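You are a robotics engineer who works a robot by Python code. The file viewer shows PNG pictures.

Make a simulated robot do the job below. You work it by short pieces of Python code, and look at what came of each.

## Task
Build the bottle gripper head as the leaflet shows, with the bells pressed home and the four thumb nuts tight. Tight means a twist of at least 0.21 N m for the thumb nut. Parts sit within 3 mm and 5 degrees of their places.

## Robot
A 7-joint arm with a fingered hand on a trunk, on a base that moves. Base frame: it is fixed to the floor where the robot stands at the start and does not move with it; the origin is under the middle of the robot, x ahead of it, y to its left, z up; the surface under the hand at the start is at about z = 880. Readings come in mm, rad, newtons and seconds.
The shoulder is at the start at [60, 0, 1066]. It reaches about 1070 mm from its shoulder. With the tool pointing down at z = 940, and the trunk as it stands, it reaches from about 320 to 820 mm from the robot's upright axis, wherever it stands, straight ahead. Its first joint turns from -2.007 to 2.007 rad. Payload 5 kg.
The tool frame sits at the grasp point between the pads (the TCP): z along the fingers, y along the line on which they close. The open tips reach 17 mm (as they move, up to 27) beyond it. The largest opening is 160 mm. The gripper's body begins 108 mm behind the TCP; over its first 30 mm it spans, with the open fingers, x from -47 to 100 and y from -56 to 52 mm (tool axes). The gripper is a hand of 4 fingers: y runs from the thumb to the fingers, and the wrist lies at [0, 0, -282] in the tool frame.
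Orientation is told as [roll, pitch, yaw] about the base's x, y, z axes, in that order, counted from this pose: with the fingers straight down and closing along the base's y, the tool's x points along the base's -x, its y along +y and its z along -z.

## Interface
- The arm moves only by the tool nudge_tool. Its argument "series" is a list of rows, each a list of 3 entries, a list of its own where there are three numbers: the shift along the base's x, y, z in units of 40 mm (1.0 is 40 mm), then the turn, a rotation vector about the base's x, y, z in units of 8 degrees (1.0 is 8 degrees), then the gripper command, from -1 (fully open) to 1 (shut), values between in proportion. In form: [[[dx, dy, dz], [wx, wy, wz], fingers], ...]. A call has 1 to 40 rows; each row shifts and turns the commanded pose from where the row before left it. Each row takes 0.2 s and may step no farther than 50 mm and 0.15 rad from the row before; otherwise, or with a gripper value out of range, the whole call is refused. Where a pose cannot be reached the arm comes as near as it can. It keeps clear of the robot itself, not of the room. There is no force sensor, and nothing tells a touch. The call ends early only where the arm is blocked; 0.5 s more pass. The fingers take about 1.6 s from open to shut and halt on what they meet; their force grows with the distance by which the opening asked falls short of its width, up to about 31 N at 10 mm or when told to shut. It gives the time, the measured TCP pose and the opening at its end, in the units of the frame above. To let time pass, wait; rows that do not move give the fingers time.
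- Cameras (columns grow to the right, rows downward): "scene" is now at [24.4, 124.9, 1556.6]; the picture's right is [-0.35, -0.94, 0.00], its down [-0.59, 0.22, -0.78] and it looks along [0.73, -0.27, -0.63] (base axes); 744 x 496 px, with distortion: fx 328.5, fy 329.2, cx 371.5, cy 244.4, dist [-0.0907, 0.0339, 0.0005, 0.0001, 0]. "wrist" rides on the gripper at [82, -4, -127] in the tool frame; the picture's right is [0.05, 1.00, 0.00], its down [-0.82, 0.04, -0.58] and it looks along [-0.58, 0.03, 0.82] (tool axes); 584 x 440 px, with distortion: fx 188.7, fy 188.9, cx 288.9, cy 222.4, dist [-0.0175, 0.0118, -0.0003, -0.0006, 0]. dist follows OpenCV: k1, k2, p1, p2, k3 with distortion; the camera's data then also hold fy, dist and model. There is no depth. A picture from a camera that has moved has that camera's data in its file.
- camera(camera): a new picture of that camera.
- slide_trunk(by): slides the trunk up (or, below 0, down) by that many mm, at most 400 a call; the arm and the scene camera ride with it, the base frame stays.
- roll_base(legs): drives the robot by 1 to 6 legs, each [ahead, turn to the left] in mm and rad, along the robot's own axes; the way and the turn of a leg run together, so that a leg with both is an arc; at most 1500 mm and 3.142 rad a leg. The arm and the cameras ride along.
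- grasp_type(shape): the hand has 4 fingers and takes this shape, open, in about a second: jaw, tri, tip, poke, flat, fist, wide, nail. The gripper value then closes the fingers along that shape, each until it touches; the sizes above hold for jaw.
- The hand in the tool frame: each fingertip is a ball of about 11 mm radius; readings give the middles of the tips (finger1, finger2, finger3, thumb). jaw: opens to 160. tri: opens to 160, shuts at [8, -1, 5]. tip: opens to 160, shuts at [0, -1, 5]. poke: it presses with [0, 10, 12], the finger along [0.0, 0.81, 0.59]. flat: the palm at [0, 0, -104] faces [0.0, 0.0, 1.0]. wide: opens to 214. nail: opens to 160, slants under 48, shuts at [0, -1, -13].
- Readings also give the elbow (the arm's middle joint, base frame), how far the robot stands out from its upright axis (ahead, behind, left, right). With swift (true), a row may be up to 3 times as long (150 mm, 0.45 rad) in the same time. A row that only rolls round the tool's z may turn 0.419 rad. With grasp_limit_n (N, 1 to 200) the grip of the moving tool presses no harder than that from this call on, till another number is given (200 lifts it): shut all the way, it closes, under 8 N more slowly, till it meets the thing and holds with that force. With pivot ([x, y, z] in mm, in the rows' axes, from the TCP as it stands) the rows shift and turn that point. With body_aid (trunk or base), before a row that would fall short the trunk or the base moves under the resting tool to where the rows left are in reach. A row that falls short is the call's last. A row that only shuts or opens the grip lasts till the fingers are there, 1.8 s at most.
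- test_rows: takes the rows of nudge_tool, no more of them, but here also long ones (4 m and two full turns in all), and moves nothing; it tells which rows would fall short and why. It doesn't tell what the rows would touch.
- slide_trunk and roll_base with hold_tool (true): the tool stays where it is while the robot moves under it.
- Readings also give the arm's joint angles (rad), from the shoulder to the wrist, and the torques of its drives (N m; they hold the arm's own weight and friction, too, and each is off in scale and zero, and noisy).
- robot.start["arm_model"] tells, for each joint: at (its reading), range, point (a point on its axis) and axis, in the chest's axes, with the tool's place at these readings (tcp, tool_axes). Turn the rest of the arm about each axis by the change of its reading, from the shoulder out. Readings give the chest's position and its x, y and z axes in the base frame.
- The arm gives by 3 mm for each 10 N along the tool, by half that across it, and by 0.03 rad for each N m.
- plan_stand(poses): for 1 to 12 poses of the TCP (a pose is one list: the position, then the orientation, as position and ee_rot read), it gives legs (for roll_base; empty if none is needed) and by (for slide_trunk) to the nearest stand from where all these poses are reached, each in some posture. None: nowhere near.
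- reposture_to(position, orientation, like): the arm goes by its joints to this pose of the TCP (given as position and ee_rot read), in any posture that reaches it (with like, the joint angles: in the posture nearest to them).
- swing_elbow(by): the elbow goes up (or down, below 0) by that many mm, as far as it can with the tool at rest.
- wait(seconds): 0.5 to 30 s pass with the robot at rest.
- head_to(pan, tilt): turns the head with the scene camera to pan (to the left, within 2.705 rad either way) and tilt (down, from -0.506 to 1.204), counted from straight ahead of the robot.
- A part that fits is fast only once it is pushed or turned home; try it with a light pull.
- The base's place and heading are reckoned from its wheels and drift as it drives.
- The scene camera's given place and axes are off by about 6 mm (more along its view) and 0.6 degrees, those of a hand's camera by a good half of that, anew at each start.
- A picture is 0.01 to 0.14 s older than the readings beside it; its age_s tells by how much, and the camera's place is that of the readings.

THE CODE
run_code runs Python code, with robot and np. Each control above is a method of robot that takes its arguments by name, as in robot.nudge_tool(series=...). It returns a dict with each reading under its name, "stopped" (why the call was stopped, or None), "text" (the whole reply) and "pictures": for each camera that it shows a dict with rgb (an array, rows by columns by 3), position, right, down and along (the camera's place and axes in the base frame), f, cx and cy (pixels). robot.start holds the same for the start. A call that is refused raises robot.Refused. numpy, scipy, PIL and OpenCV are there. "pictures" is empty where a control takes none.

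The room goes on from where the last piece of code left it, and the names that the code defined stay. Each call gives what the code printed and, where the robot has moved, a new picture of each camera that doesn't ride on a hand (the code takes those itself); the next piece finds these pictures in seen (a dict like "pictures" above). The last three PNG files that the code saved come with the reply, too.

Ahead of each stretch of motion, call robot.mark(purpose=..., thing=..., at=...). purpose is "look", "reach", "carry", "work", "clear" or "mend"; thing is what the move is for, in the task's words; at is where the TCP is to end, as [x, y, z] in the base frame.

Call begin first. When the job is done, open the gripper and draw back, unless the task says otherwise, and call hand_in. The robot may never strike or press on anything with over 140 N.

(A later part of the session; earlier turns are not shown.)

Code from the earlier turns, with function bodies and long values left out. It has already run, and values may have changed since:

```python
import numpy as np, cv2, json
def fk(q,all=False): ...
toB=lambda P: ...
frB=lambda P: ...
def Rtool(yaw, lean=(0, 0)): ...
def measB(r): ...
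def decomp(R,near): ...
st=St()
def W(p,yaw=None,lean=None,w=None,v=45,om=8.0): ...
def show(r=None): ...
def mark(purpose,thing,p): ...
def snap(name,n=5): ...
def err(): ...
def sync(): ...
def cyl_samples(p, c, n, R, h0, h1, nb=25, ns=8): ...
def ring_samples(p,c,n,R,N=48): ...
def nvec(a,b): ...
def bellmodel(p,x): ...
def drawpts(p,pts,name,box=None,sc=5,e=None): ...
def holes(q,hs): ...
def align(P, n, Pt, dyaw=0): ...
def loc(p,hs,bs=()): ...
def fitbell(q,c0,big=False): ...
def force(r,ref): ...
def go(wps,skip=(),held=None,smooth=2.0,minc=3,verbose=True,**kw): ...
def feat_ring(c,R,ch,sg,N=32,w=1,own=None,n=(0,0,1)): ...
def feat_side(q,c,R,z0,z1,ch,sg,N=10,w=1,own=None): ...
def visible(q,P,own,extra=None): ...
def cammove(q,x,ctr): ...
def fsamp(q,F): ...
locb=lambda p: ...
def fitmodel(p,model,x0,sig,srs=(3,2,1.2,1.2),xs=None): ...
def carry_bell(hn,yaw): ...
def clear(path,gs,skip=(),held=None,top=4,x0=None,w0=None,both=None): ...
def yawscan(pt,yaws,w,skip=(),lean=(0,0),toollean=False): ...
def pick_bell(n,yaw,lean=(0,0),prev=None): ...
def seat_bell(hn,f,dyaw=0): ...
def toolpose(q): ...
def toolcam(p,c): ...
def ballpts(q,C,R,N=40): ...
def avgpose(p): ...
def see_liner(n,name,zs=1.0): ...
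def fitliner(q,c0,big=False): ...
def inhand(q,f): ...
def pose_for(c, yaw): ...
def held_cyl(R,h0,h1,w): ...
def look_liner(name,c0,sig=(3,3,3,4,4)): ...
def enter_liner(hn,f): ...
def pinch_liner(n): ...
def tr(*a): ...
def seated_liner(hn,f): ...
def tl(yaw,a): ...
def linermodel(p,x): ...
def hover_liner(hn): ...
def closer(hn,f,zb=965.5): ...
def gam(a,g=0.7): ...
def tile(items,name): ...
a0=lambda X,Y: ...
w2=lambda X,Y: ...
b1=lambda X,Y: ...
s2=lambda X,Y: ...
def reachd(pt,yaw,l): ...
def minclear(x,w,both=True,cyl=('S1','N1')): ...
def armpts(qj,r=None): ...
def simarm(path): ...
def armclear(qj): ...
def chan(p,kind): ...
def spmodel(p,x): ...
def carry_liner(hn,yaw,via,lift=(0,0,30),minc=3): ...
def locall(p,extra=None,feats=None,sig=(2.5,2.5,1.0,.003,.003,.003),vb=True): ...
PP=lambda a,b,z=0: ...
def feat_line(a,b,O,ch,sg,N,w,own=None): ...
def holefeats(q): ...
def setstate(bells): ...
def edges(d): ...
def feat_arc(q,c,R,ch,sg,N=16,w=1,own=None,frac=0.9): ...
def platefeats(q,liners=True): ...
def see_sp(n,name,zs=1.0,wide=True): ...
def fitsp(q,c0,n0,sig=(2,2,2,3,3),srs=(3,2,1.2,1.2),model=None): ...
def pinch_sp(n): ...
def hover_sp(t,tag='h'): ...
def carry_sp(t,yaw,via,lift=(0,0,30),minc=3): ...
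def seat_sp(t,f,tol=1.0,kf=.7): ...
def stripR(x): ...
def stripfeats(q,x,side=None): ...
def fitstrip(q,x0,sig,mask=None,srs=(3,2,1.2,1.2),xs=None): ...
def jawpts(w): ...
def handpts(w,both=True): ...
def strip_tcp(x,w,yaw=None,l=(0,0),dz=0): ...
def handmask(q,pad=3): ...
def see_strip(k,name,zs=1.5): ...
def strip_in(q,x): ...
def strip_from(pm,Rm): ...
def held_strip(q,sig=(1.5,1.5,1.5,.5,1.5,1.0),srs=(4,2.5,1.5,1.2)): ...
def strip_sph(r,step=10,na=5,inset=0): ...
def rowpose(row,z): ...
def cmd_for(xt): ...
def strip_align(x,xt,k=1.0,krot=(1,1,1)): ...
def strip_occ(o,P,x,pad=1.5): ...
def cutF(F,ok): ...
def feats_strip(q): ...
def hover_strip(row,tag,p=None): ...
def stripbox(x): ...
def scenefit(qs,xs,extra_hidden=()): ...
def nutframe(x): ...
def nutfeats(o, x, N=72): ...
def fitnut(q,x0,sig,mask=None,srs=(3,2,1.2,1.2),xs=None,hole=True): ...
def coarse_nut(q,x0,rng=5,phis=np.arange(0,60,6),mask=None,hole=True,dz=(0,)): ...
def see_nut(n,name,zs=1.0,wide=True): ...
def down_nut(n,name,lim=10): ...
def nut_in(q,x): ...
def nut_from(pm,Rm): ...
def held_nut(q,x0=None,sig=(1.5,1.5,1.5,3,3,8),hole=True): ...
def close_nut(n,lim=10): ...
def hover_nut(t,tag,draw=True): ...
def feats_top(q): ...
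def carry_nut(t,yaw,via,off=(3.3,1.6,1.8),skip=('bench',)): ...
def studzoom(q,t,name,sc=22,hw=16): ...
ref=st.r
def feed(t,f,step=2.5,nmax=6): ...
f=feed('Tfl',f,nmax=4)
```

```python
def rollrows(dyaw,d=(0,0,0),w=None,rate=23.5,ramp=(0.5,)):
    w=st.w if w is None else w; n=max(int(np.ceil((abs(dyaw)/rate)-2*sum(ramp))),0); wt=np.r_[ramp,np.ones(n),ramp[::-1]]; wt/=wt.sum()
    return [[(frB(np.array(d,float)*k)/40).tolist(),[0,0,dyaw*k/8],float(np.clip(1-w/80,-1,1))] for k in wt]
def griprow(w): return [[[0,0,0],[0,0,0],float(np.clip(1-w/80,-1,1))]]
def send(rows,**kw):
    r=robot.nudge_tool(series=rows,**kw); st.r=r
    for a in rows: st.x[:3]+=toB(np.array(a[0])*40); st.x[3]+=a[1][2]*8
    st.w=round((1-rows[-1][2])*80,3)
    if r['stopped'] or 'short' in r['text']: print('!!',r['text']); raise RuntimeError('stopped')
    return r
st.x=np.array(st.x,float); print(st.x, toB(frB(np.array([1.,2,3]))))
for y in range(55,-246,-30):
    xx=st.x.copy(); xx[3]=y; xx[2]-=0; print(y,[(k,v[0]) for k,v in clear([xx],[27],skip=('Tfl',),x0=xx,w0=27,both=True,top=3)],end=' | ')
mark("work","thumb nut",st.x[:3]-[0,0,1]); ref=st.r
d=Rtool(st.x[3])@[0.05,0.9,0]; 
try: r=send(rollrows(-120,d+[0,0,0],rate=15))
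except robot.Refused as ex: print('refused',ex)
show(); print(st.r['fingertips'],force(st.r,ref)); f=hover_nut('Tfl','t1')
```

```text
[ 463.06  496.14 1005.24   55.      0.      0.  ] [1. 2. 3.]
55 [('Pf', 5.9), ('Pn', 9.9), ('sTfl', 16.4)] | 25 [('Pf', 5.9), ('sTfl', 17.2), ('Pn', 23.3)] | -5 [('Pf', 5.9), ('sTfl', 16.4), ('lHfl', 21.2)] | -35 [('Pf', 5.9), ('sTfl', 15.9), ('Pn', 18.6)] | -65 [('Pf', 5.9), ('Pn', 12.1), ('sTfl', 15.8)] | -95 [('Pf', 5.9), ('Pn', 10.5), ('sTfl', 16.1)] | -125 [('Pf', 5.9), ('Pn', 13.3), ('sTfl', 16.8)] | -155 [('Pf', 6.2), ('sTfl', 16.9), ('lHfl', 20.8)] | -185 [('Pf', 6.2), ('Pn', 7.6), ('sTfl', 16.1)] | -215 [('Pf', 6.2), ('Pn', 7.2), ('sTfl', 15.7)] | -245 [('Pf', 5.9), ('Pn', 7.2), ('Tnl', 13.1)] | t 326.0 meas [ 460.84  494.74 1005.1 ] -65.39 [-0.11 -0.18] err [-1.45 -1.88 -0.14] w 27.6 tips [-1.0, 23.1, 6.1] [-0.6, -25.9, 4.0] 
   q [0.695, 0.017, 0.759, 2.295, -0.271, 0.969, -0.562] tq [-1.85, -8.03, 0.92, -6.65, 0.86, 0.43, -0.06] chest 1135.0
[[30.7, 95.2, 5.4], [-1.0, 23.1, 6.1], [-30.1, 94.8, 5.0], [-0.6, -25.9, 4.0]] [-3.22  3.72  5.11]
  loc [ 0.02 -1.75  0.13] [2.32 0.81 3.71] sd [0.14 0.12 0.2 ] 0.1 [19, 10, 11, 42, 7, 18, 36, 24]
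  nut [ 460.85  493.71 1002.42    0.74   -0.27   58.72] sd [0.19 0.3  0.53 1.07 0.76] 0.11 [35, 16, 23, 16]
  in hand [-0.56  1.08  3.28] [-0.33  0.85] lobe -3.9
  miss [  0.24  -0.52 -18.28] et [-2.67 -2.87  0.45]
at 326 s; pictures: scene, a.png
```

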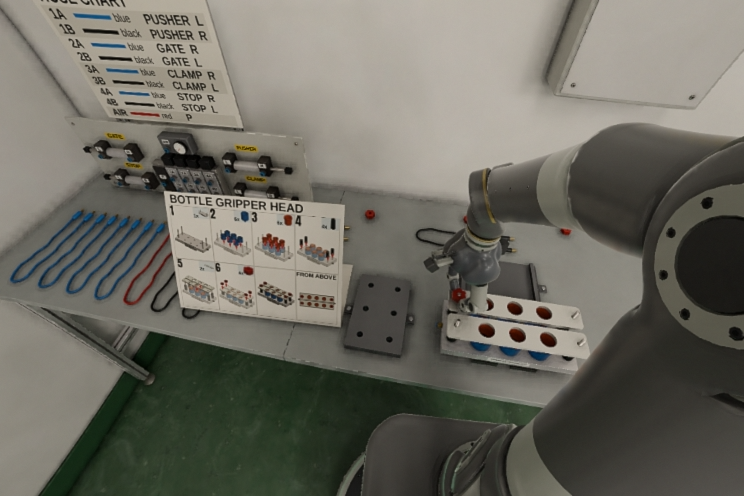

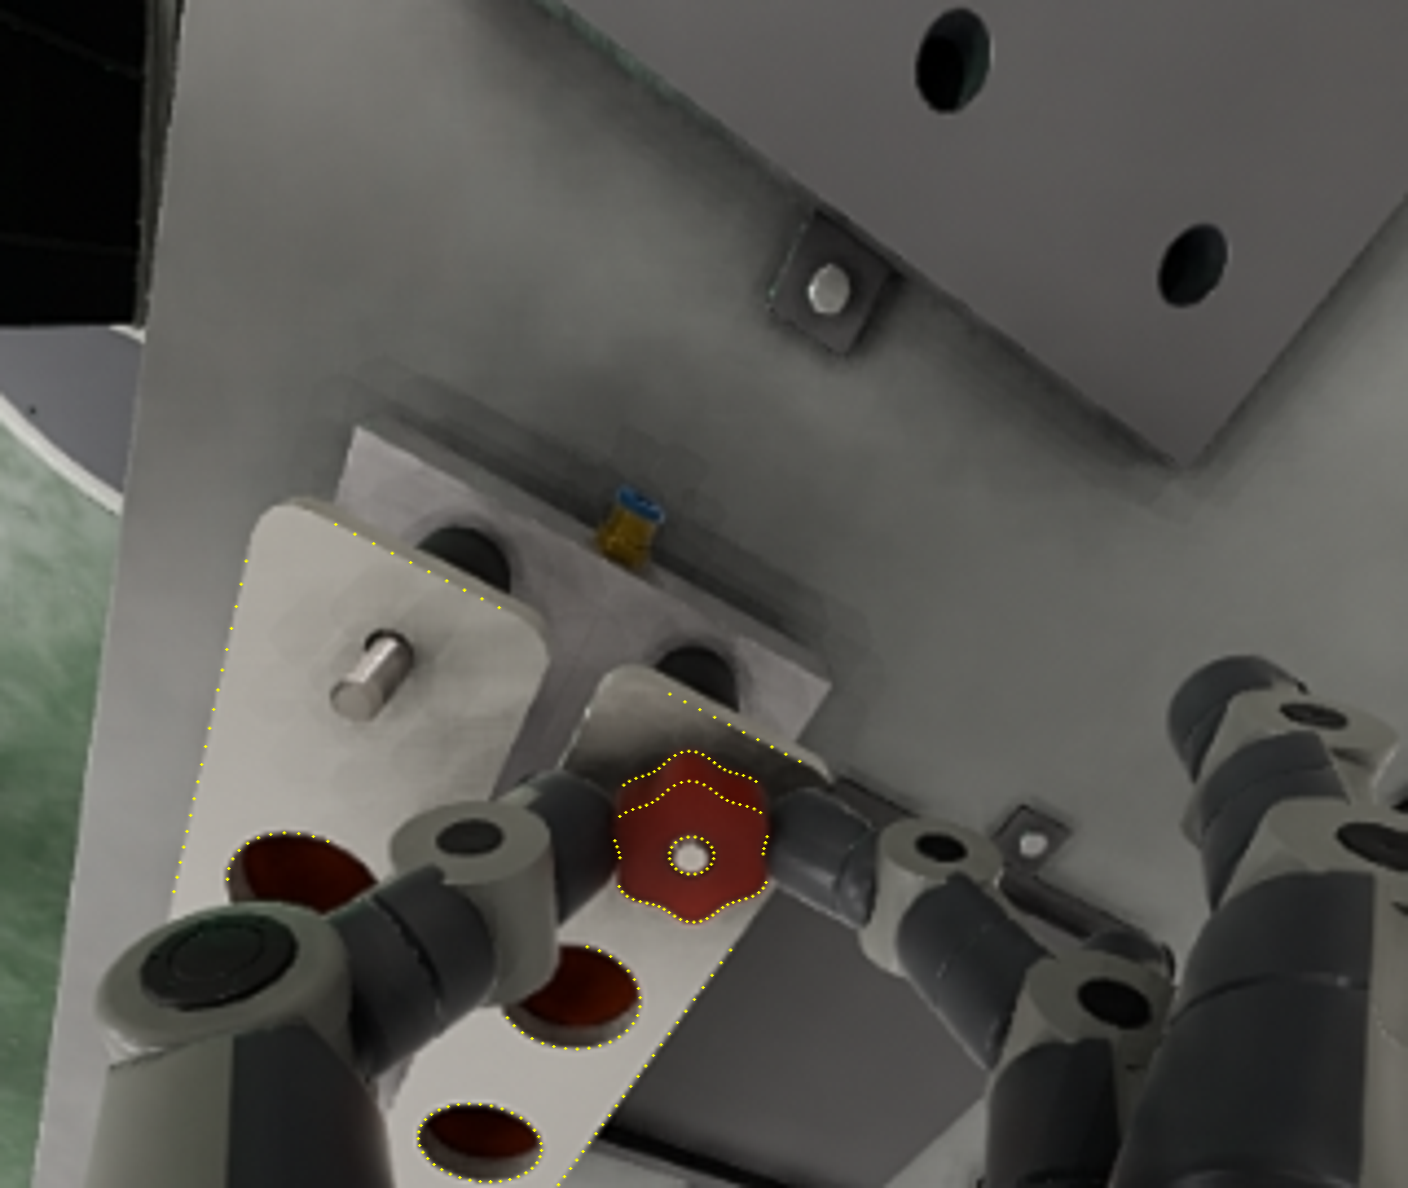

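```python
def turnrows(x0,axis,hc,dyaw,dz=0,w=0,rate=23.5,ramp=(0.5,)):
    # roll about the upright line through 'axis' (command frame); hc: where the nut's axis lies in the tool
    n=max(int(np.ceil((abs(dyaw)/rate)-2*sum(ramp)-1e-6)),0); wt=np.r_[ramp,np.ones(n),ramp[::-1]]; wt/=wt.sum(); s=np.cumsum(wt); x=np.array(x0,float); rows=[]
    h=np.r_[hc[:2],0]; e0=x[:2]-(axis[:2]-(Rtool(x[3])@h)[:2]); z0=x[2]; y0=x[3]
    for i,k in enumerate(s):
        y=y0+dyaw*k; p=np.r_[axis[:2]-(Rtool(y)@h)[:2]+e0*max(0,1-(i+1)/2),z0+dz*k]
        rows.append([(frB(p-x[:3])/40).tolist(),[0,0,(y-x[3])/8],float(np.clip(1-w/80,-1,1))]); x[:3]=p; x[3]=y
    return rows,x
AX=np.array([462.08,496.72]); HC=np.array([-0.1,1.1])
rows,_=turnrows(st.x,AX,HC,-180,dz=0); r=send(rows); show(); print(st.r['fingertips'],force(st.r,ref)); f=hover_nut('Tfl','t2')
```

```text
t 328.2 meas [ 461.49  496.04 1005.1 ] -245.08 [-0.04  0.36] err [-1.63 -1.05 -0.14] w 26.9 tips [-1.0, 23.1, 6.1] [0.2, -24.5, 3.0] 
   q [0.553, 0.019, 0.623, 2.293, -0.283, 0.974, 2.588] tq [-0.94, -8.9, -0.21, -6.34, 0.01, 0.51, 0.0] chest 1135.0
Traceback (most recent call last):
  File "code146", line 10, in <module>
    rows,_=turnrows(st.x,AX,HC,-180,dz=0); r=send(rows); show(); print(st.r['fingertips'],force(st.r,ref)); f=hover_nut('Tfl','t2')
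                                                                                          ~~~~~^^^^^^^^^^
  File "code24", line 3, in force
    qj=np.array(r['joint angles']); p,Rt,pts,axs=fk(qj,True); J=np.cross(axs,p-pts)/1000
                                                 ~~^^^^^^^^^
  File "code5", line 24, in fk
    pts.append(R@PT[i]+t); axs.append(R@AX[i])
                                      ~^~~~~~
ValueError: matmul: Input operand 1 does not have enough dimensions (has 0, gufunc core with signature (n?,k),(k,m?)->(n?,m?) requires 1)
at 328 s; pictures: scene
```

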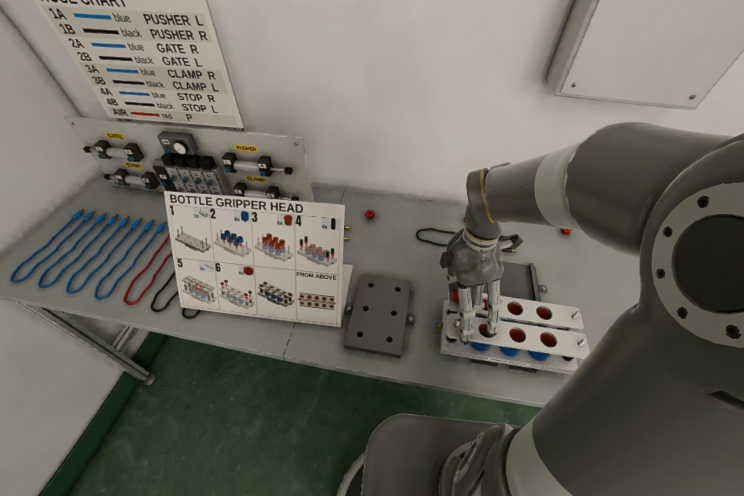

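```python
NAX=AX.copy(); AX=np.array(robot.start['arm_model']['axis'],float); AX/=np.linalg.norm(AX,axis=1)[:,None]
print(fk(np.array(st.r['joint angles']),True)[0],force(st.r,ref),st.r['fingertips']); f=hover_nut('Tfl','t2')
```

```text
[ 422.06   21.71 -130.61] [-4.49  0.54  7.02] [[30.7, 95.2, 5.4], [-1.0, 23.1, 6.1], [-30.1, 94.8, 5.0], [0.2, -24.5, 3.0]]
  loc [ 0.27 -0.07  0.61] [-0.38 -0.25  2.69] sd [0.1  0.09 0.27] 0.12 [20, 25, 31, 36, 22, 30, 28, 28, 25, 34]
  nut [ 460.08  494.67 1001.52   -0.38    0.01   59.89] sd [0.17 0.29 0.53 0.97 0.84] 0.1 [33, 16, 24, 13]
  in hand [-0.06  1.42  3.49] [0.19 0.54] lobe -4.9
  miss [ -0.18   0.36 -19.18] et [-1.72 -1.85 -0.24]
at 328 s; pictures: a.png
```

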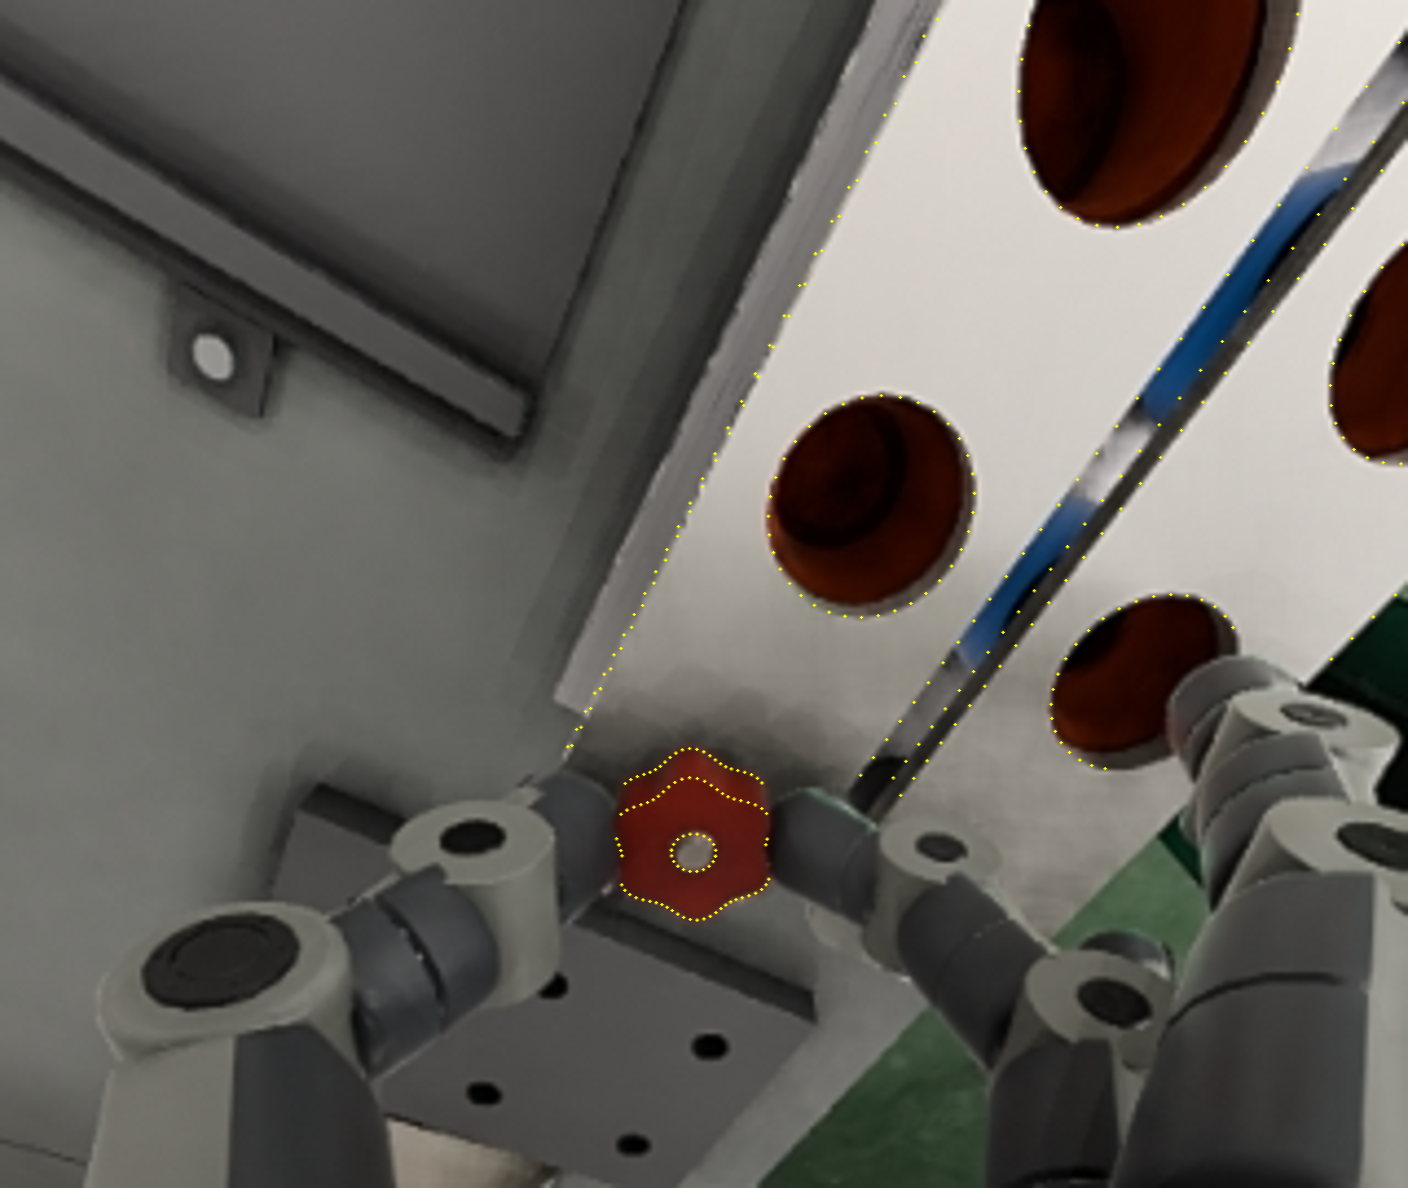

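```python
def regrip_rows(axis,ynew,z,wopen=41,lift=1.5):
    x=st.x.copy(); rows=griprow(wopen); dy=ynew-x[3]
    R1,x1=turnrows(x,axis,(0,0),dy,0,w=wopen); n=len(R1); zz=x[2]
    for i,a in enumerate(R1):
        zt=max(z,x[2])+lift if i<n-2 else z
        a[0][2]=float((zt-zz)/40); zz=zt
    x1[2]=z; return rows+R1+griprow(0),x1
rows,x1=regrip_rows(NAX,60,1005.6); r=send(rows,grasp_limit_n=12); show(); print(st.x,st.r['fingertips']); ref=st.r; f=hover_nut('Tfl','g2')
```

```text
t 334.1 meas [ 460.28  496.34 1004.1 ] 60.09 [-0.01 -0.26] err [-1.8  -0.38 -1.5 ] w 27.3 tips [0.2, 22.5, 5.3] [0.2, -27.5, 3.8] 
   q [0.478, 0.016, 0.543, 2.297, -0.264, 0.969, -2.754] tq [-0.45, -11.09, -0.6, -7.42, -0.13, 0.3, -0.1] chest 1135.0
[ 462.08  496.72 1005.6    60.      0.      0.  ] [[29.8, 112.1, -4.7], [0.2, 22.5, 5.3], [-29.8, 110.2, -2.4], [0.2, -27.5, 3.8]]
  loc [-0.01 -0.48  0.37] [-0.05  3.01  0.65] sd [0.08 0.07 0.16] 0.2 [22, 28, 10, 35, 29, 29, 27, 22, 36]
  nut [ 460.91  494.51 1001.59    0.14   -0.23   -0.06] sd [0.18 0.28 0.52 0.82 0.78] 0.1 [34, 24, 24, 13]
  in hand [-0.05 -0.36  2.87] [0.06 0.01] lobe 0.0
  miss [  0.49   0.27 -19.11] et [-1.5  -2.08 -1.14]
at 334 s; pictures: scene, a.png
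```

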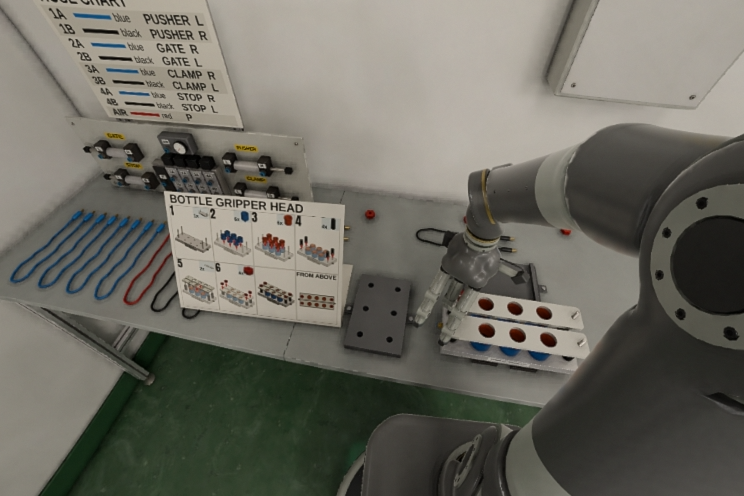

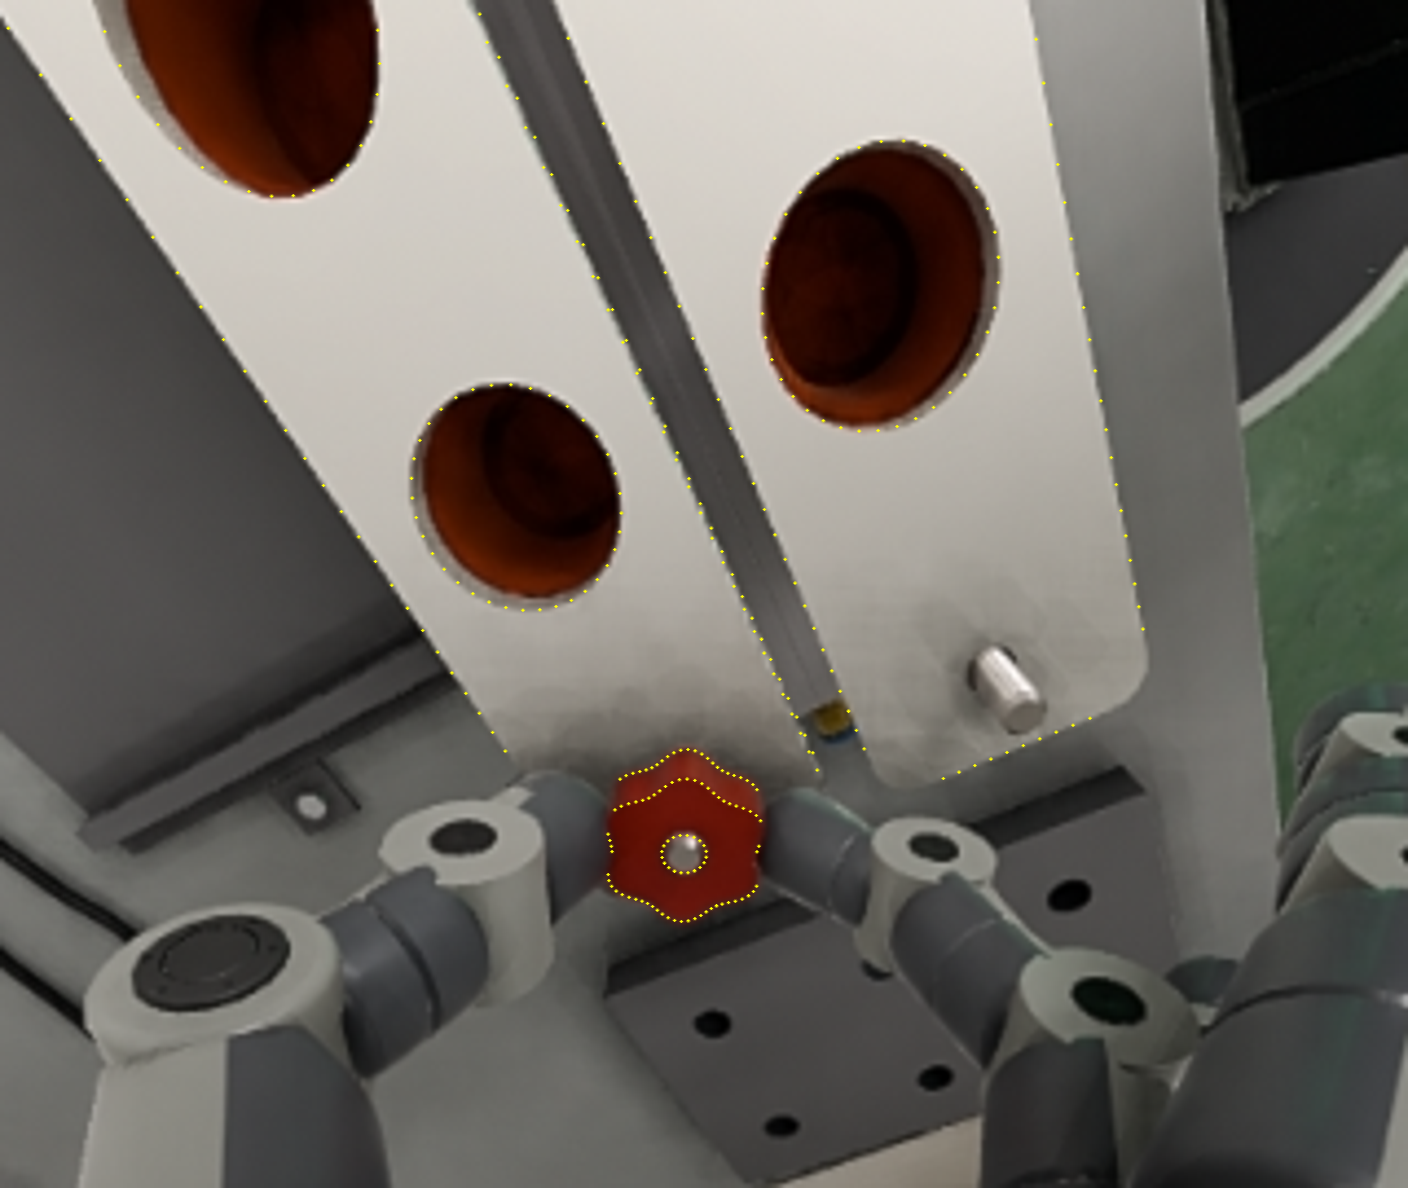

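```python
rows,_=turnrows(st.x,NAX,(0,0),-300,dz=0); r=send(rows); show(); print(st.r['fingertips'],force(st.r,ref)); f=hover_nut('Tfl','t3')
```

```text
t 337.9 meas [ 460.16  495.77 1004.5 ] -240.04 [-0.14  0.12] err [-1.92 -0.95 -1.1 ] w 25.6 tips [-0.2, 23.2, 6.0] [-0.3, -26.2, 3.7] 
   q [0.318, 0.014, 0.382, 2.297, -0.265, 0.967, 2.487] tq [-0.25, -11.41, -0.2, -8.5, -0.13, 0.04, -0.05] chest 1135.0
[[29.5, 98.1, 3.3], [-0.2, 23.2, 6.0], [-29.8, 95.2, 4.7], [-0.3, -26.2, 3.7]] [1.57 0.45 0.58]
  loc [-0.53 -0.23  0.5 ] [-3.87  1.13  0.2 ] sd [0.1  0.07 0.25] 0.11 [17, 26, 32, 8, 36, 19, 28, 22, 29, 30, 36]
  nut [ 460.09  494.77 1000.41    0.59    0.43   63.38] sd [0.23 0.29 0.58 1.02 1.04] 0.11 [31, 14, 23, 12]
  in hand [0.07 0.73 3.97] [ 0.19 -0.74] lobe -3.5
  miss [ -0.46   0.32 -20.29] et [-1.4  -1.51 -1.22]
at 338 s; pictures: scene, a.png
```

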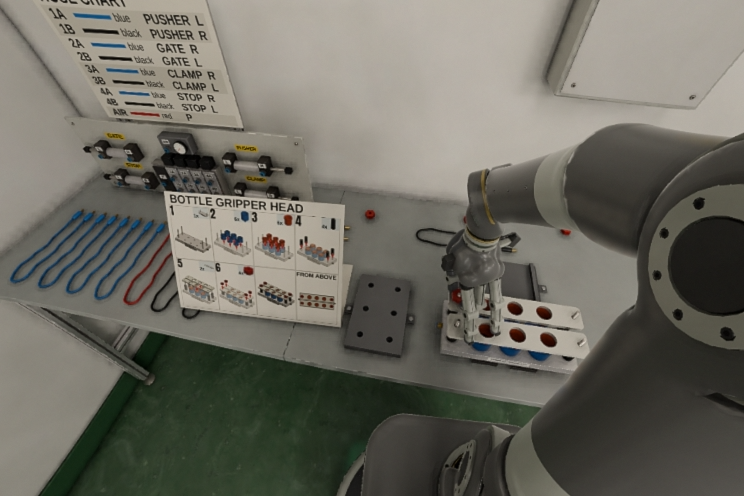

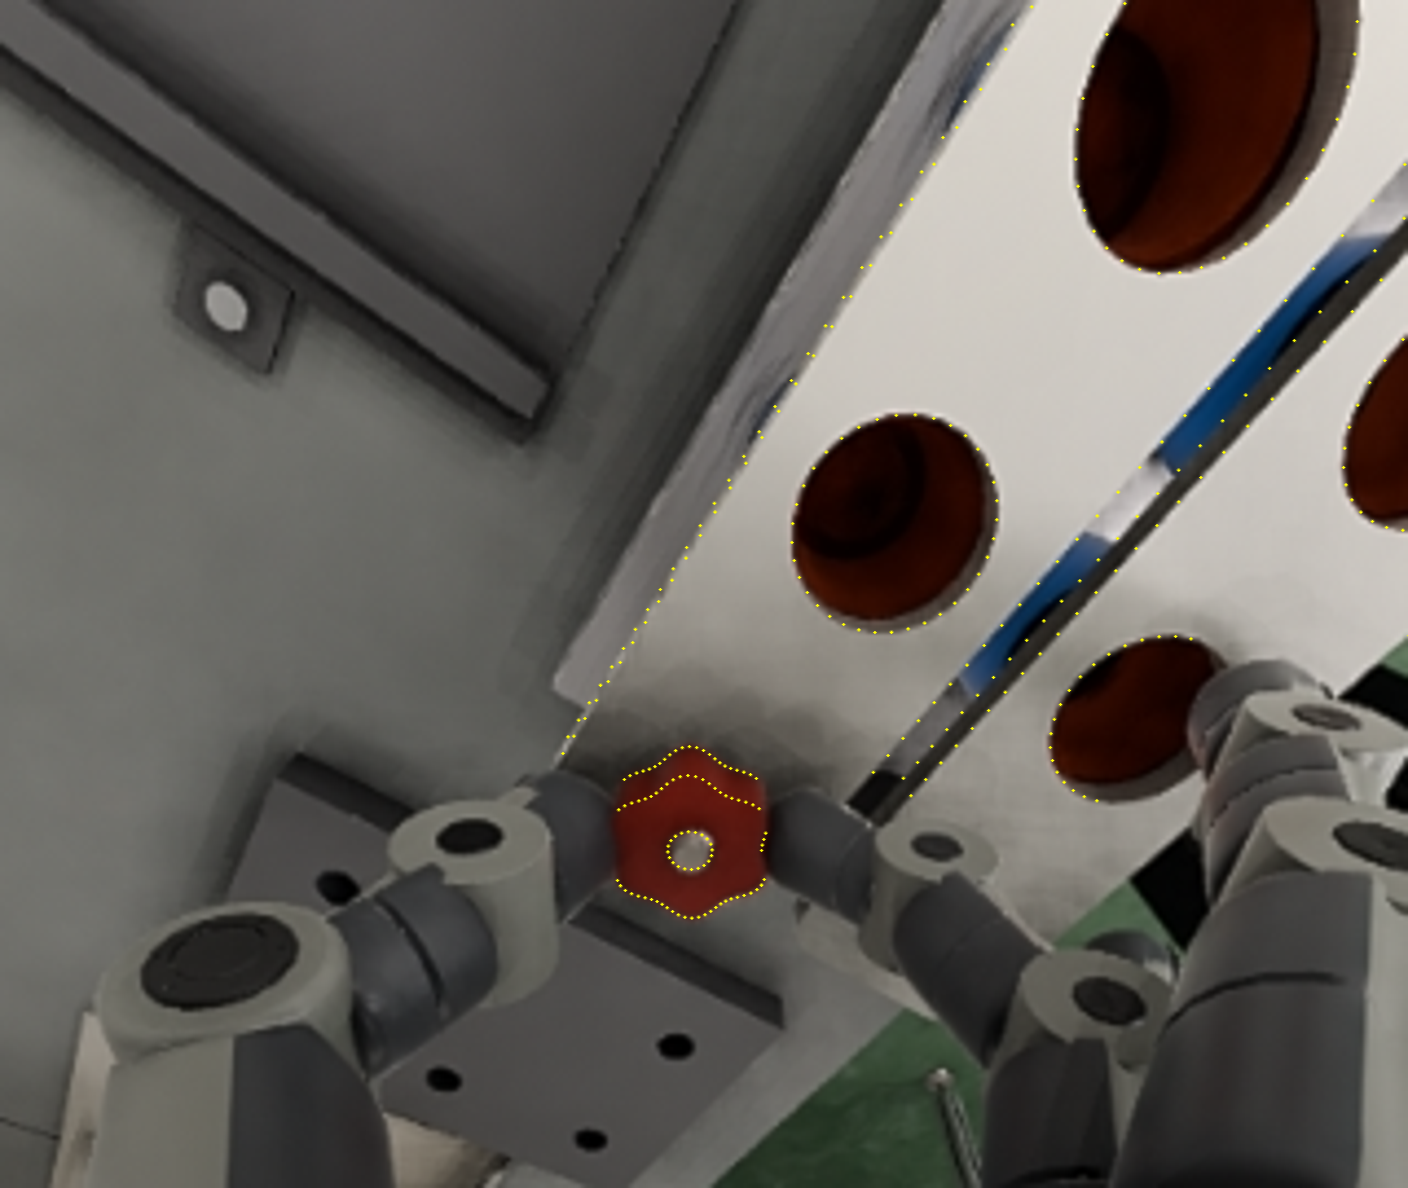

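```python
TQ=[]
def lobe_now(tag):
    p=snap(tag,3); q=avgpose(p); x0=nut_from(*toolpose(q)); best=None
    for dphi in(0,12,24,-12):
        xs=x0.copy(); xs[5]+=dphi; f=fitnut(q,xs,[1.5,1.5,.6,1,1,15]+[.03]*4,handmask(q,0.5),hole=False,srs=(2,1.2,1.2)); sc=np.mean(np.abs(f['rms']))-0.001*sum(f['n'])
        if best is None or sc<best[0]: best=(sc,f)
    f=best[1]; pm,Rm=toolpose(q); e1,e2,n=nutframe(f['x']); st.hc=Rm.T@(f['x'][:3]-pm); st.hn=Rm.T@n; st.hl=Rm.T@(np.cos(np.radians(f['x'][5]))*e1+np.sin(np.radians(f['x'][5]))*e2)
    lag=-((np.degrees(np.arctan2(st.hl[1],st.hl[0]))+30)%60-30); drawpts(q,f['pts'],'b.png',(230,160,350,260),9); return lag,f['x'][5]%60
def step_turn(axis,d,tag,rate=15):
    rows,_=turnrows(st.x,axis,(0,0),-d,rate=rate,ramp=()); r=send(rows); lag,phi=lobe_now(tag); tq=r['joint torques']; TQ.append((tag,st.x[3],tq[6],lag))
    print(f"yaw {st.x[3]:.0f} meas {decomp(measB(r)[1],st.x[3])[0]:.2f} tq7 {tq[6]:.2f} lag {lag:.1f} phi {phi:.1f} w {r['grip_width']} hc",st.hc,r['fingertips'][1],r['fingertips'][3]); return tq[6],lag
rows,x1=regrip_rows(NAX,63,1005.8); r=send(rows,grasp_limit_n=14); show(); ref=st.r; f=hover_nut('Tfl','g3')
for k,d in enumerate((60,30,30,20,20,20,20,20,20)):
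    tq,lag=step_turn(NAX,d,'Tfl_s%d'%k)
    if tq>0.1 or lag>7: break
```

```text
t 343.5 meas [ 459.86  496.18 1005.  ] 62.95 [-0.18 -0.1 ] err [-2.22 -0.54 -0.8 ] w 28.1 tips [-0.1, 22.4, 5.8] [-0.4, -27.3, 3.7] 
   q [0.272, 0.012, 0.335, 2.299, -0.262, 0.969, -2.806] tq [-0.31, -11.38, -0.41, -7.26, -0.09, 0.14, 0.02] chest 1135.0
  loc [ 1.07 -1.93  1.4 ] [ 0.06  3.68 -2.04] sd [0.09 0.07 0.16] 0.19 [22, 27, 9, 35, 29, 27, 26, 20, 35]
  nut [ 460.82  494.54 1000.45    0.36   -0.33    3.6 ] sd [0.17 0.29 0.53 0.87 0.78] 0.09 [34, 24, 24, 11]
  in hand [-0.31 -0.33  4.42] [ 0.13 -0.35] lobe -0.7
  miss [  0.33   0.33 -20.25] et [-1.69 -2.31 -0.93]
yaw 3 meas 2.73 tq7 -0.06 lag 2.9 phi 5.6 w 26.5 hc [-0.68 -0.18  4.77] [-0.1, 22.4, 5.8] [-0.4, -27.3, 3.7]
yaw -27 meas -27.06 tq7 0.02 lag 3.8 phi 36.8 w 26.1 hc [-0.87  0.64  4.9 ] [-0.1, 22.4, 5.8] [-0.5, -26.4, 4.4]
yaw -57 meas -56.97 tq7 -0.01 lag 4.1 phi 7.0 w 26.0 hc [-0.82  0.69  5.24] [0.6, 23.4, 6.5] [-0.5, -26.4, 4.4]
yaw -77 meas -77.31 tq7 -0.03 lag 4.5 phi 47.3 w 25.8 hc [-0.88  0.84  5.52] [0.6, 23.4, 6.5] [-0.5, -26.4, 4.4]
yaw -97 meas -97.02 tq7 -0.02 lag 4.9 phi 27.8 w 25.7 hc [-1.04  1.1   5.75] [0.6, 23.4, 6.5] [0.6, -24.6, 4.1]
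yaw -117 meas -117.13 tq7 -0.05 lag 5.7 phi 8.5 w 25.8 hc [-1.31  1.02  5.69] [0.6, 23.4, 6.5] [0.6, -24.6, 4.1]
yaw -137 meas -137.02 tq7 -0.03 lag 5.5 phi 48.6 w 25.8 hc [-0.99  1.13  5.8 ] [0.6, 23.4, 6.5] [0.6, -24.6, 4.1]
yaw -157 meas -157.25 tq7 0.03 lag 5.8 phi 28.5 w 25.8 hc [-1.    1.11  5.8 ] [0.6, 23.4, 6.5] [0.6, -24.6, 4.1]
yaw -177 meas -177.19 tq7 0.01 lag 4.9 phi 7.8 w 25.8 hc [-0.77  1.09  5.63] [0.6, 23.4, 6.5] [0.6, -24.6, 4.1]
at 351 s; pictures: scene, a.png, b.png
```

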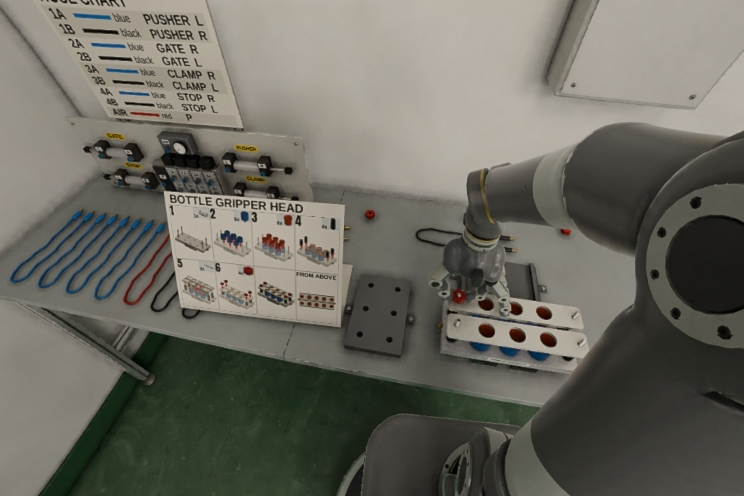

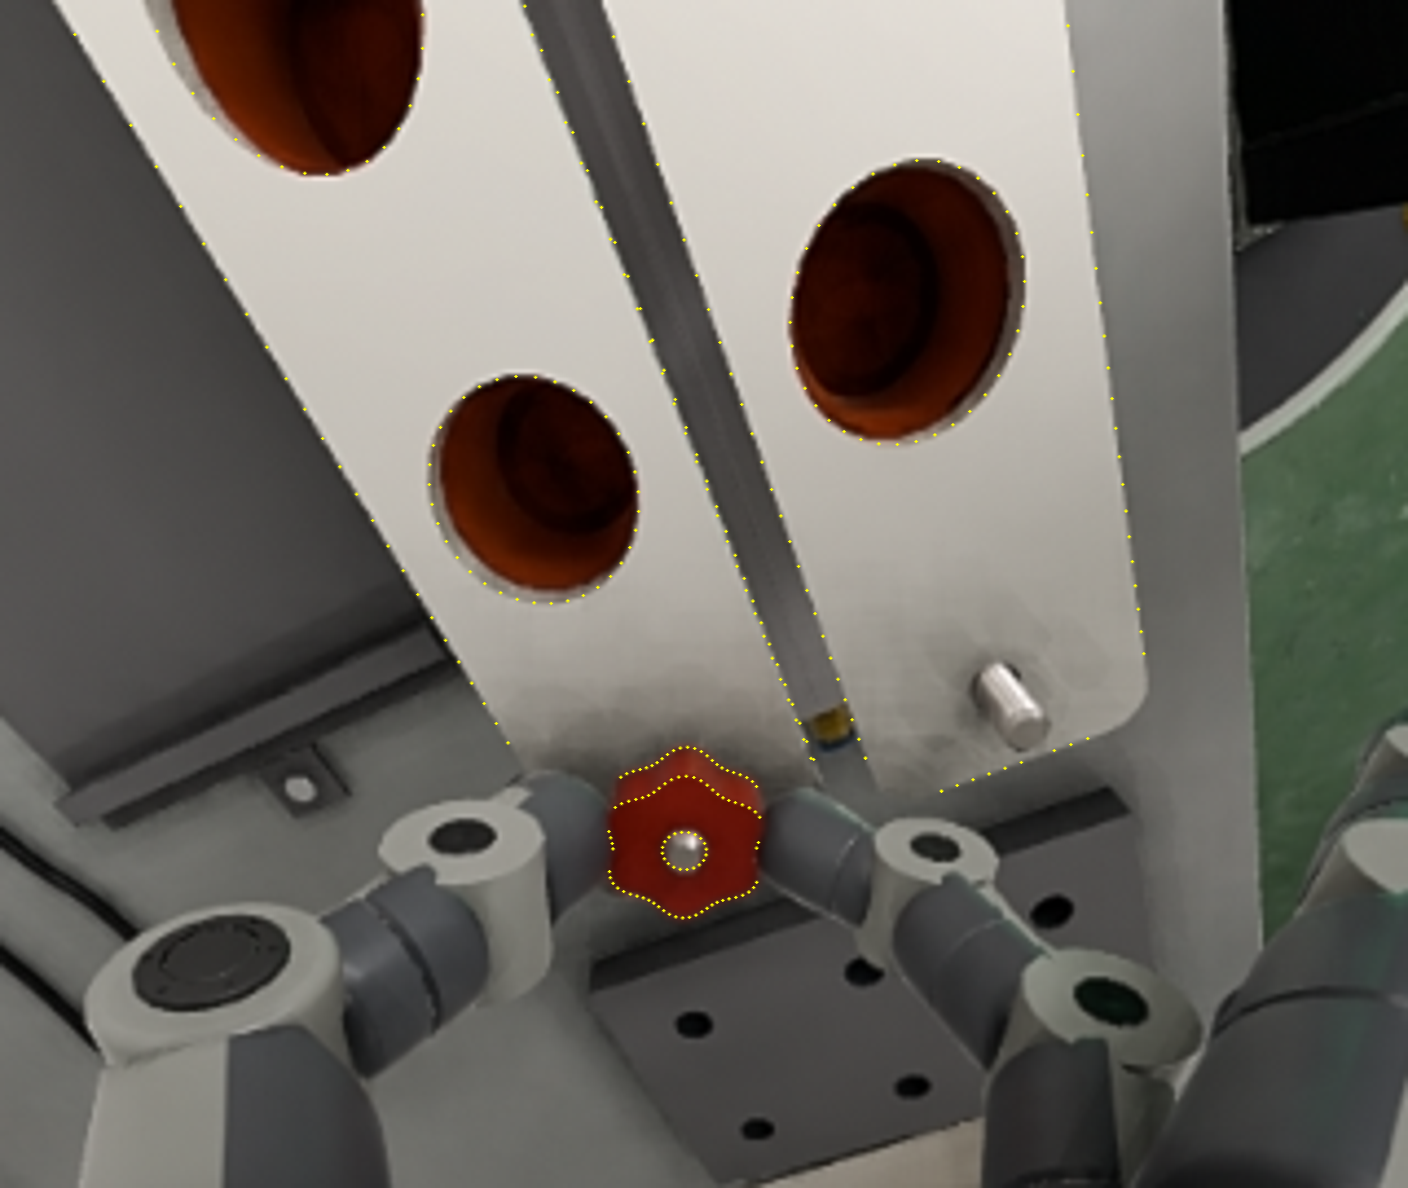

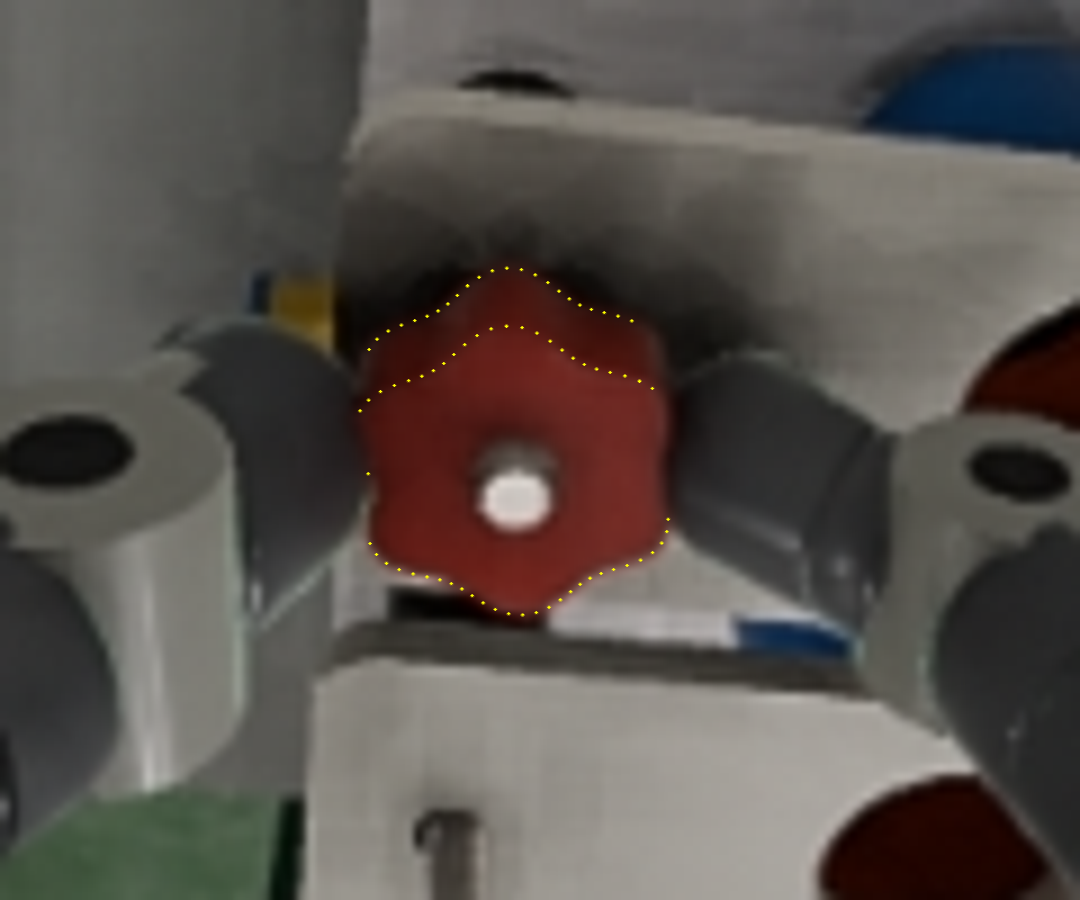

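```python
for k,d in enumerate((45,25,16)):
    tq,lag=step_turn(NAX,d,'Tfl_r%d'%k)
    if tq>0.1 or lag>8: break
show(); f=hover_nut('Tfl','t4')
```

```text
yaw -222 meas -222.28 tq7 -0.02 lag 5.6 phi 23.3 w 25.8 hc [-0.4   1.05  5.75] [0.6, 23.4, 6.5] [0.6, -24.6, 4.1]
yaw -247 meas -247.26 tq7 -0.03 lag 5.7 phi 58.5 w 25.9 hc [-0.54  0.71  5.84] [-0.4, 21.7, 6.2] [0.1, -25.9, 4.2]
yaw -263 meas -263.19 tq7 -0.02 lag 5.9 phi 42.7 w 25.9 hc [-0.45  0.61  5.77] [-0.4, 21.7, 6.2] [0.1, -25.9, 4.2]
t 353.6 meas [ 459.21  494.74 1005.1 ] -263.19 [0.25 0.32] err [-2.87 -1.98 -0.7 ] w 25.9 tips [-0.4, 21.7, 6.2] [0.1, -25.9, 4.2] 
   q [0.161, 0.017, 0.227, 2.292, -0.271, 0.977, 2.89] tq [-1.83, -12.46, 0.83, -7.9, 0.63, 0.35, -0.02] chest 1135.0
  loc [ 0.1  -1.24 -1.01] [-1.45 -1.91  0.18] sd [0.08 0.08 0.22] 0.19 [18, 24, 27, 23, 34, 23, 23, 15, 34]
  nut [460.39 494.72 998.86   1.22  -2.18  43.21] sd [0.17 0.34 0.55 1.36 1.03] 0.17 [34, 20, 24, 10]
  in hand [-0.22  0.48  5.86] [ 2.65 -0.71] lobe -6.4
  miss [ -0.36   1.08 -21.83] et [-1.16 -2.12 -1.08]
at 354 s; pictures: scene, b.png, a.png
```

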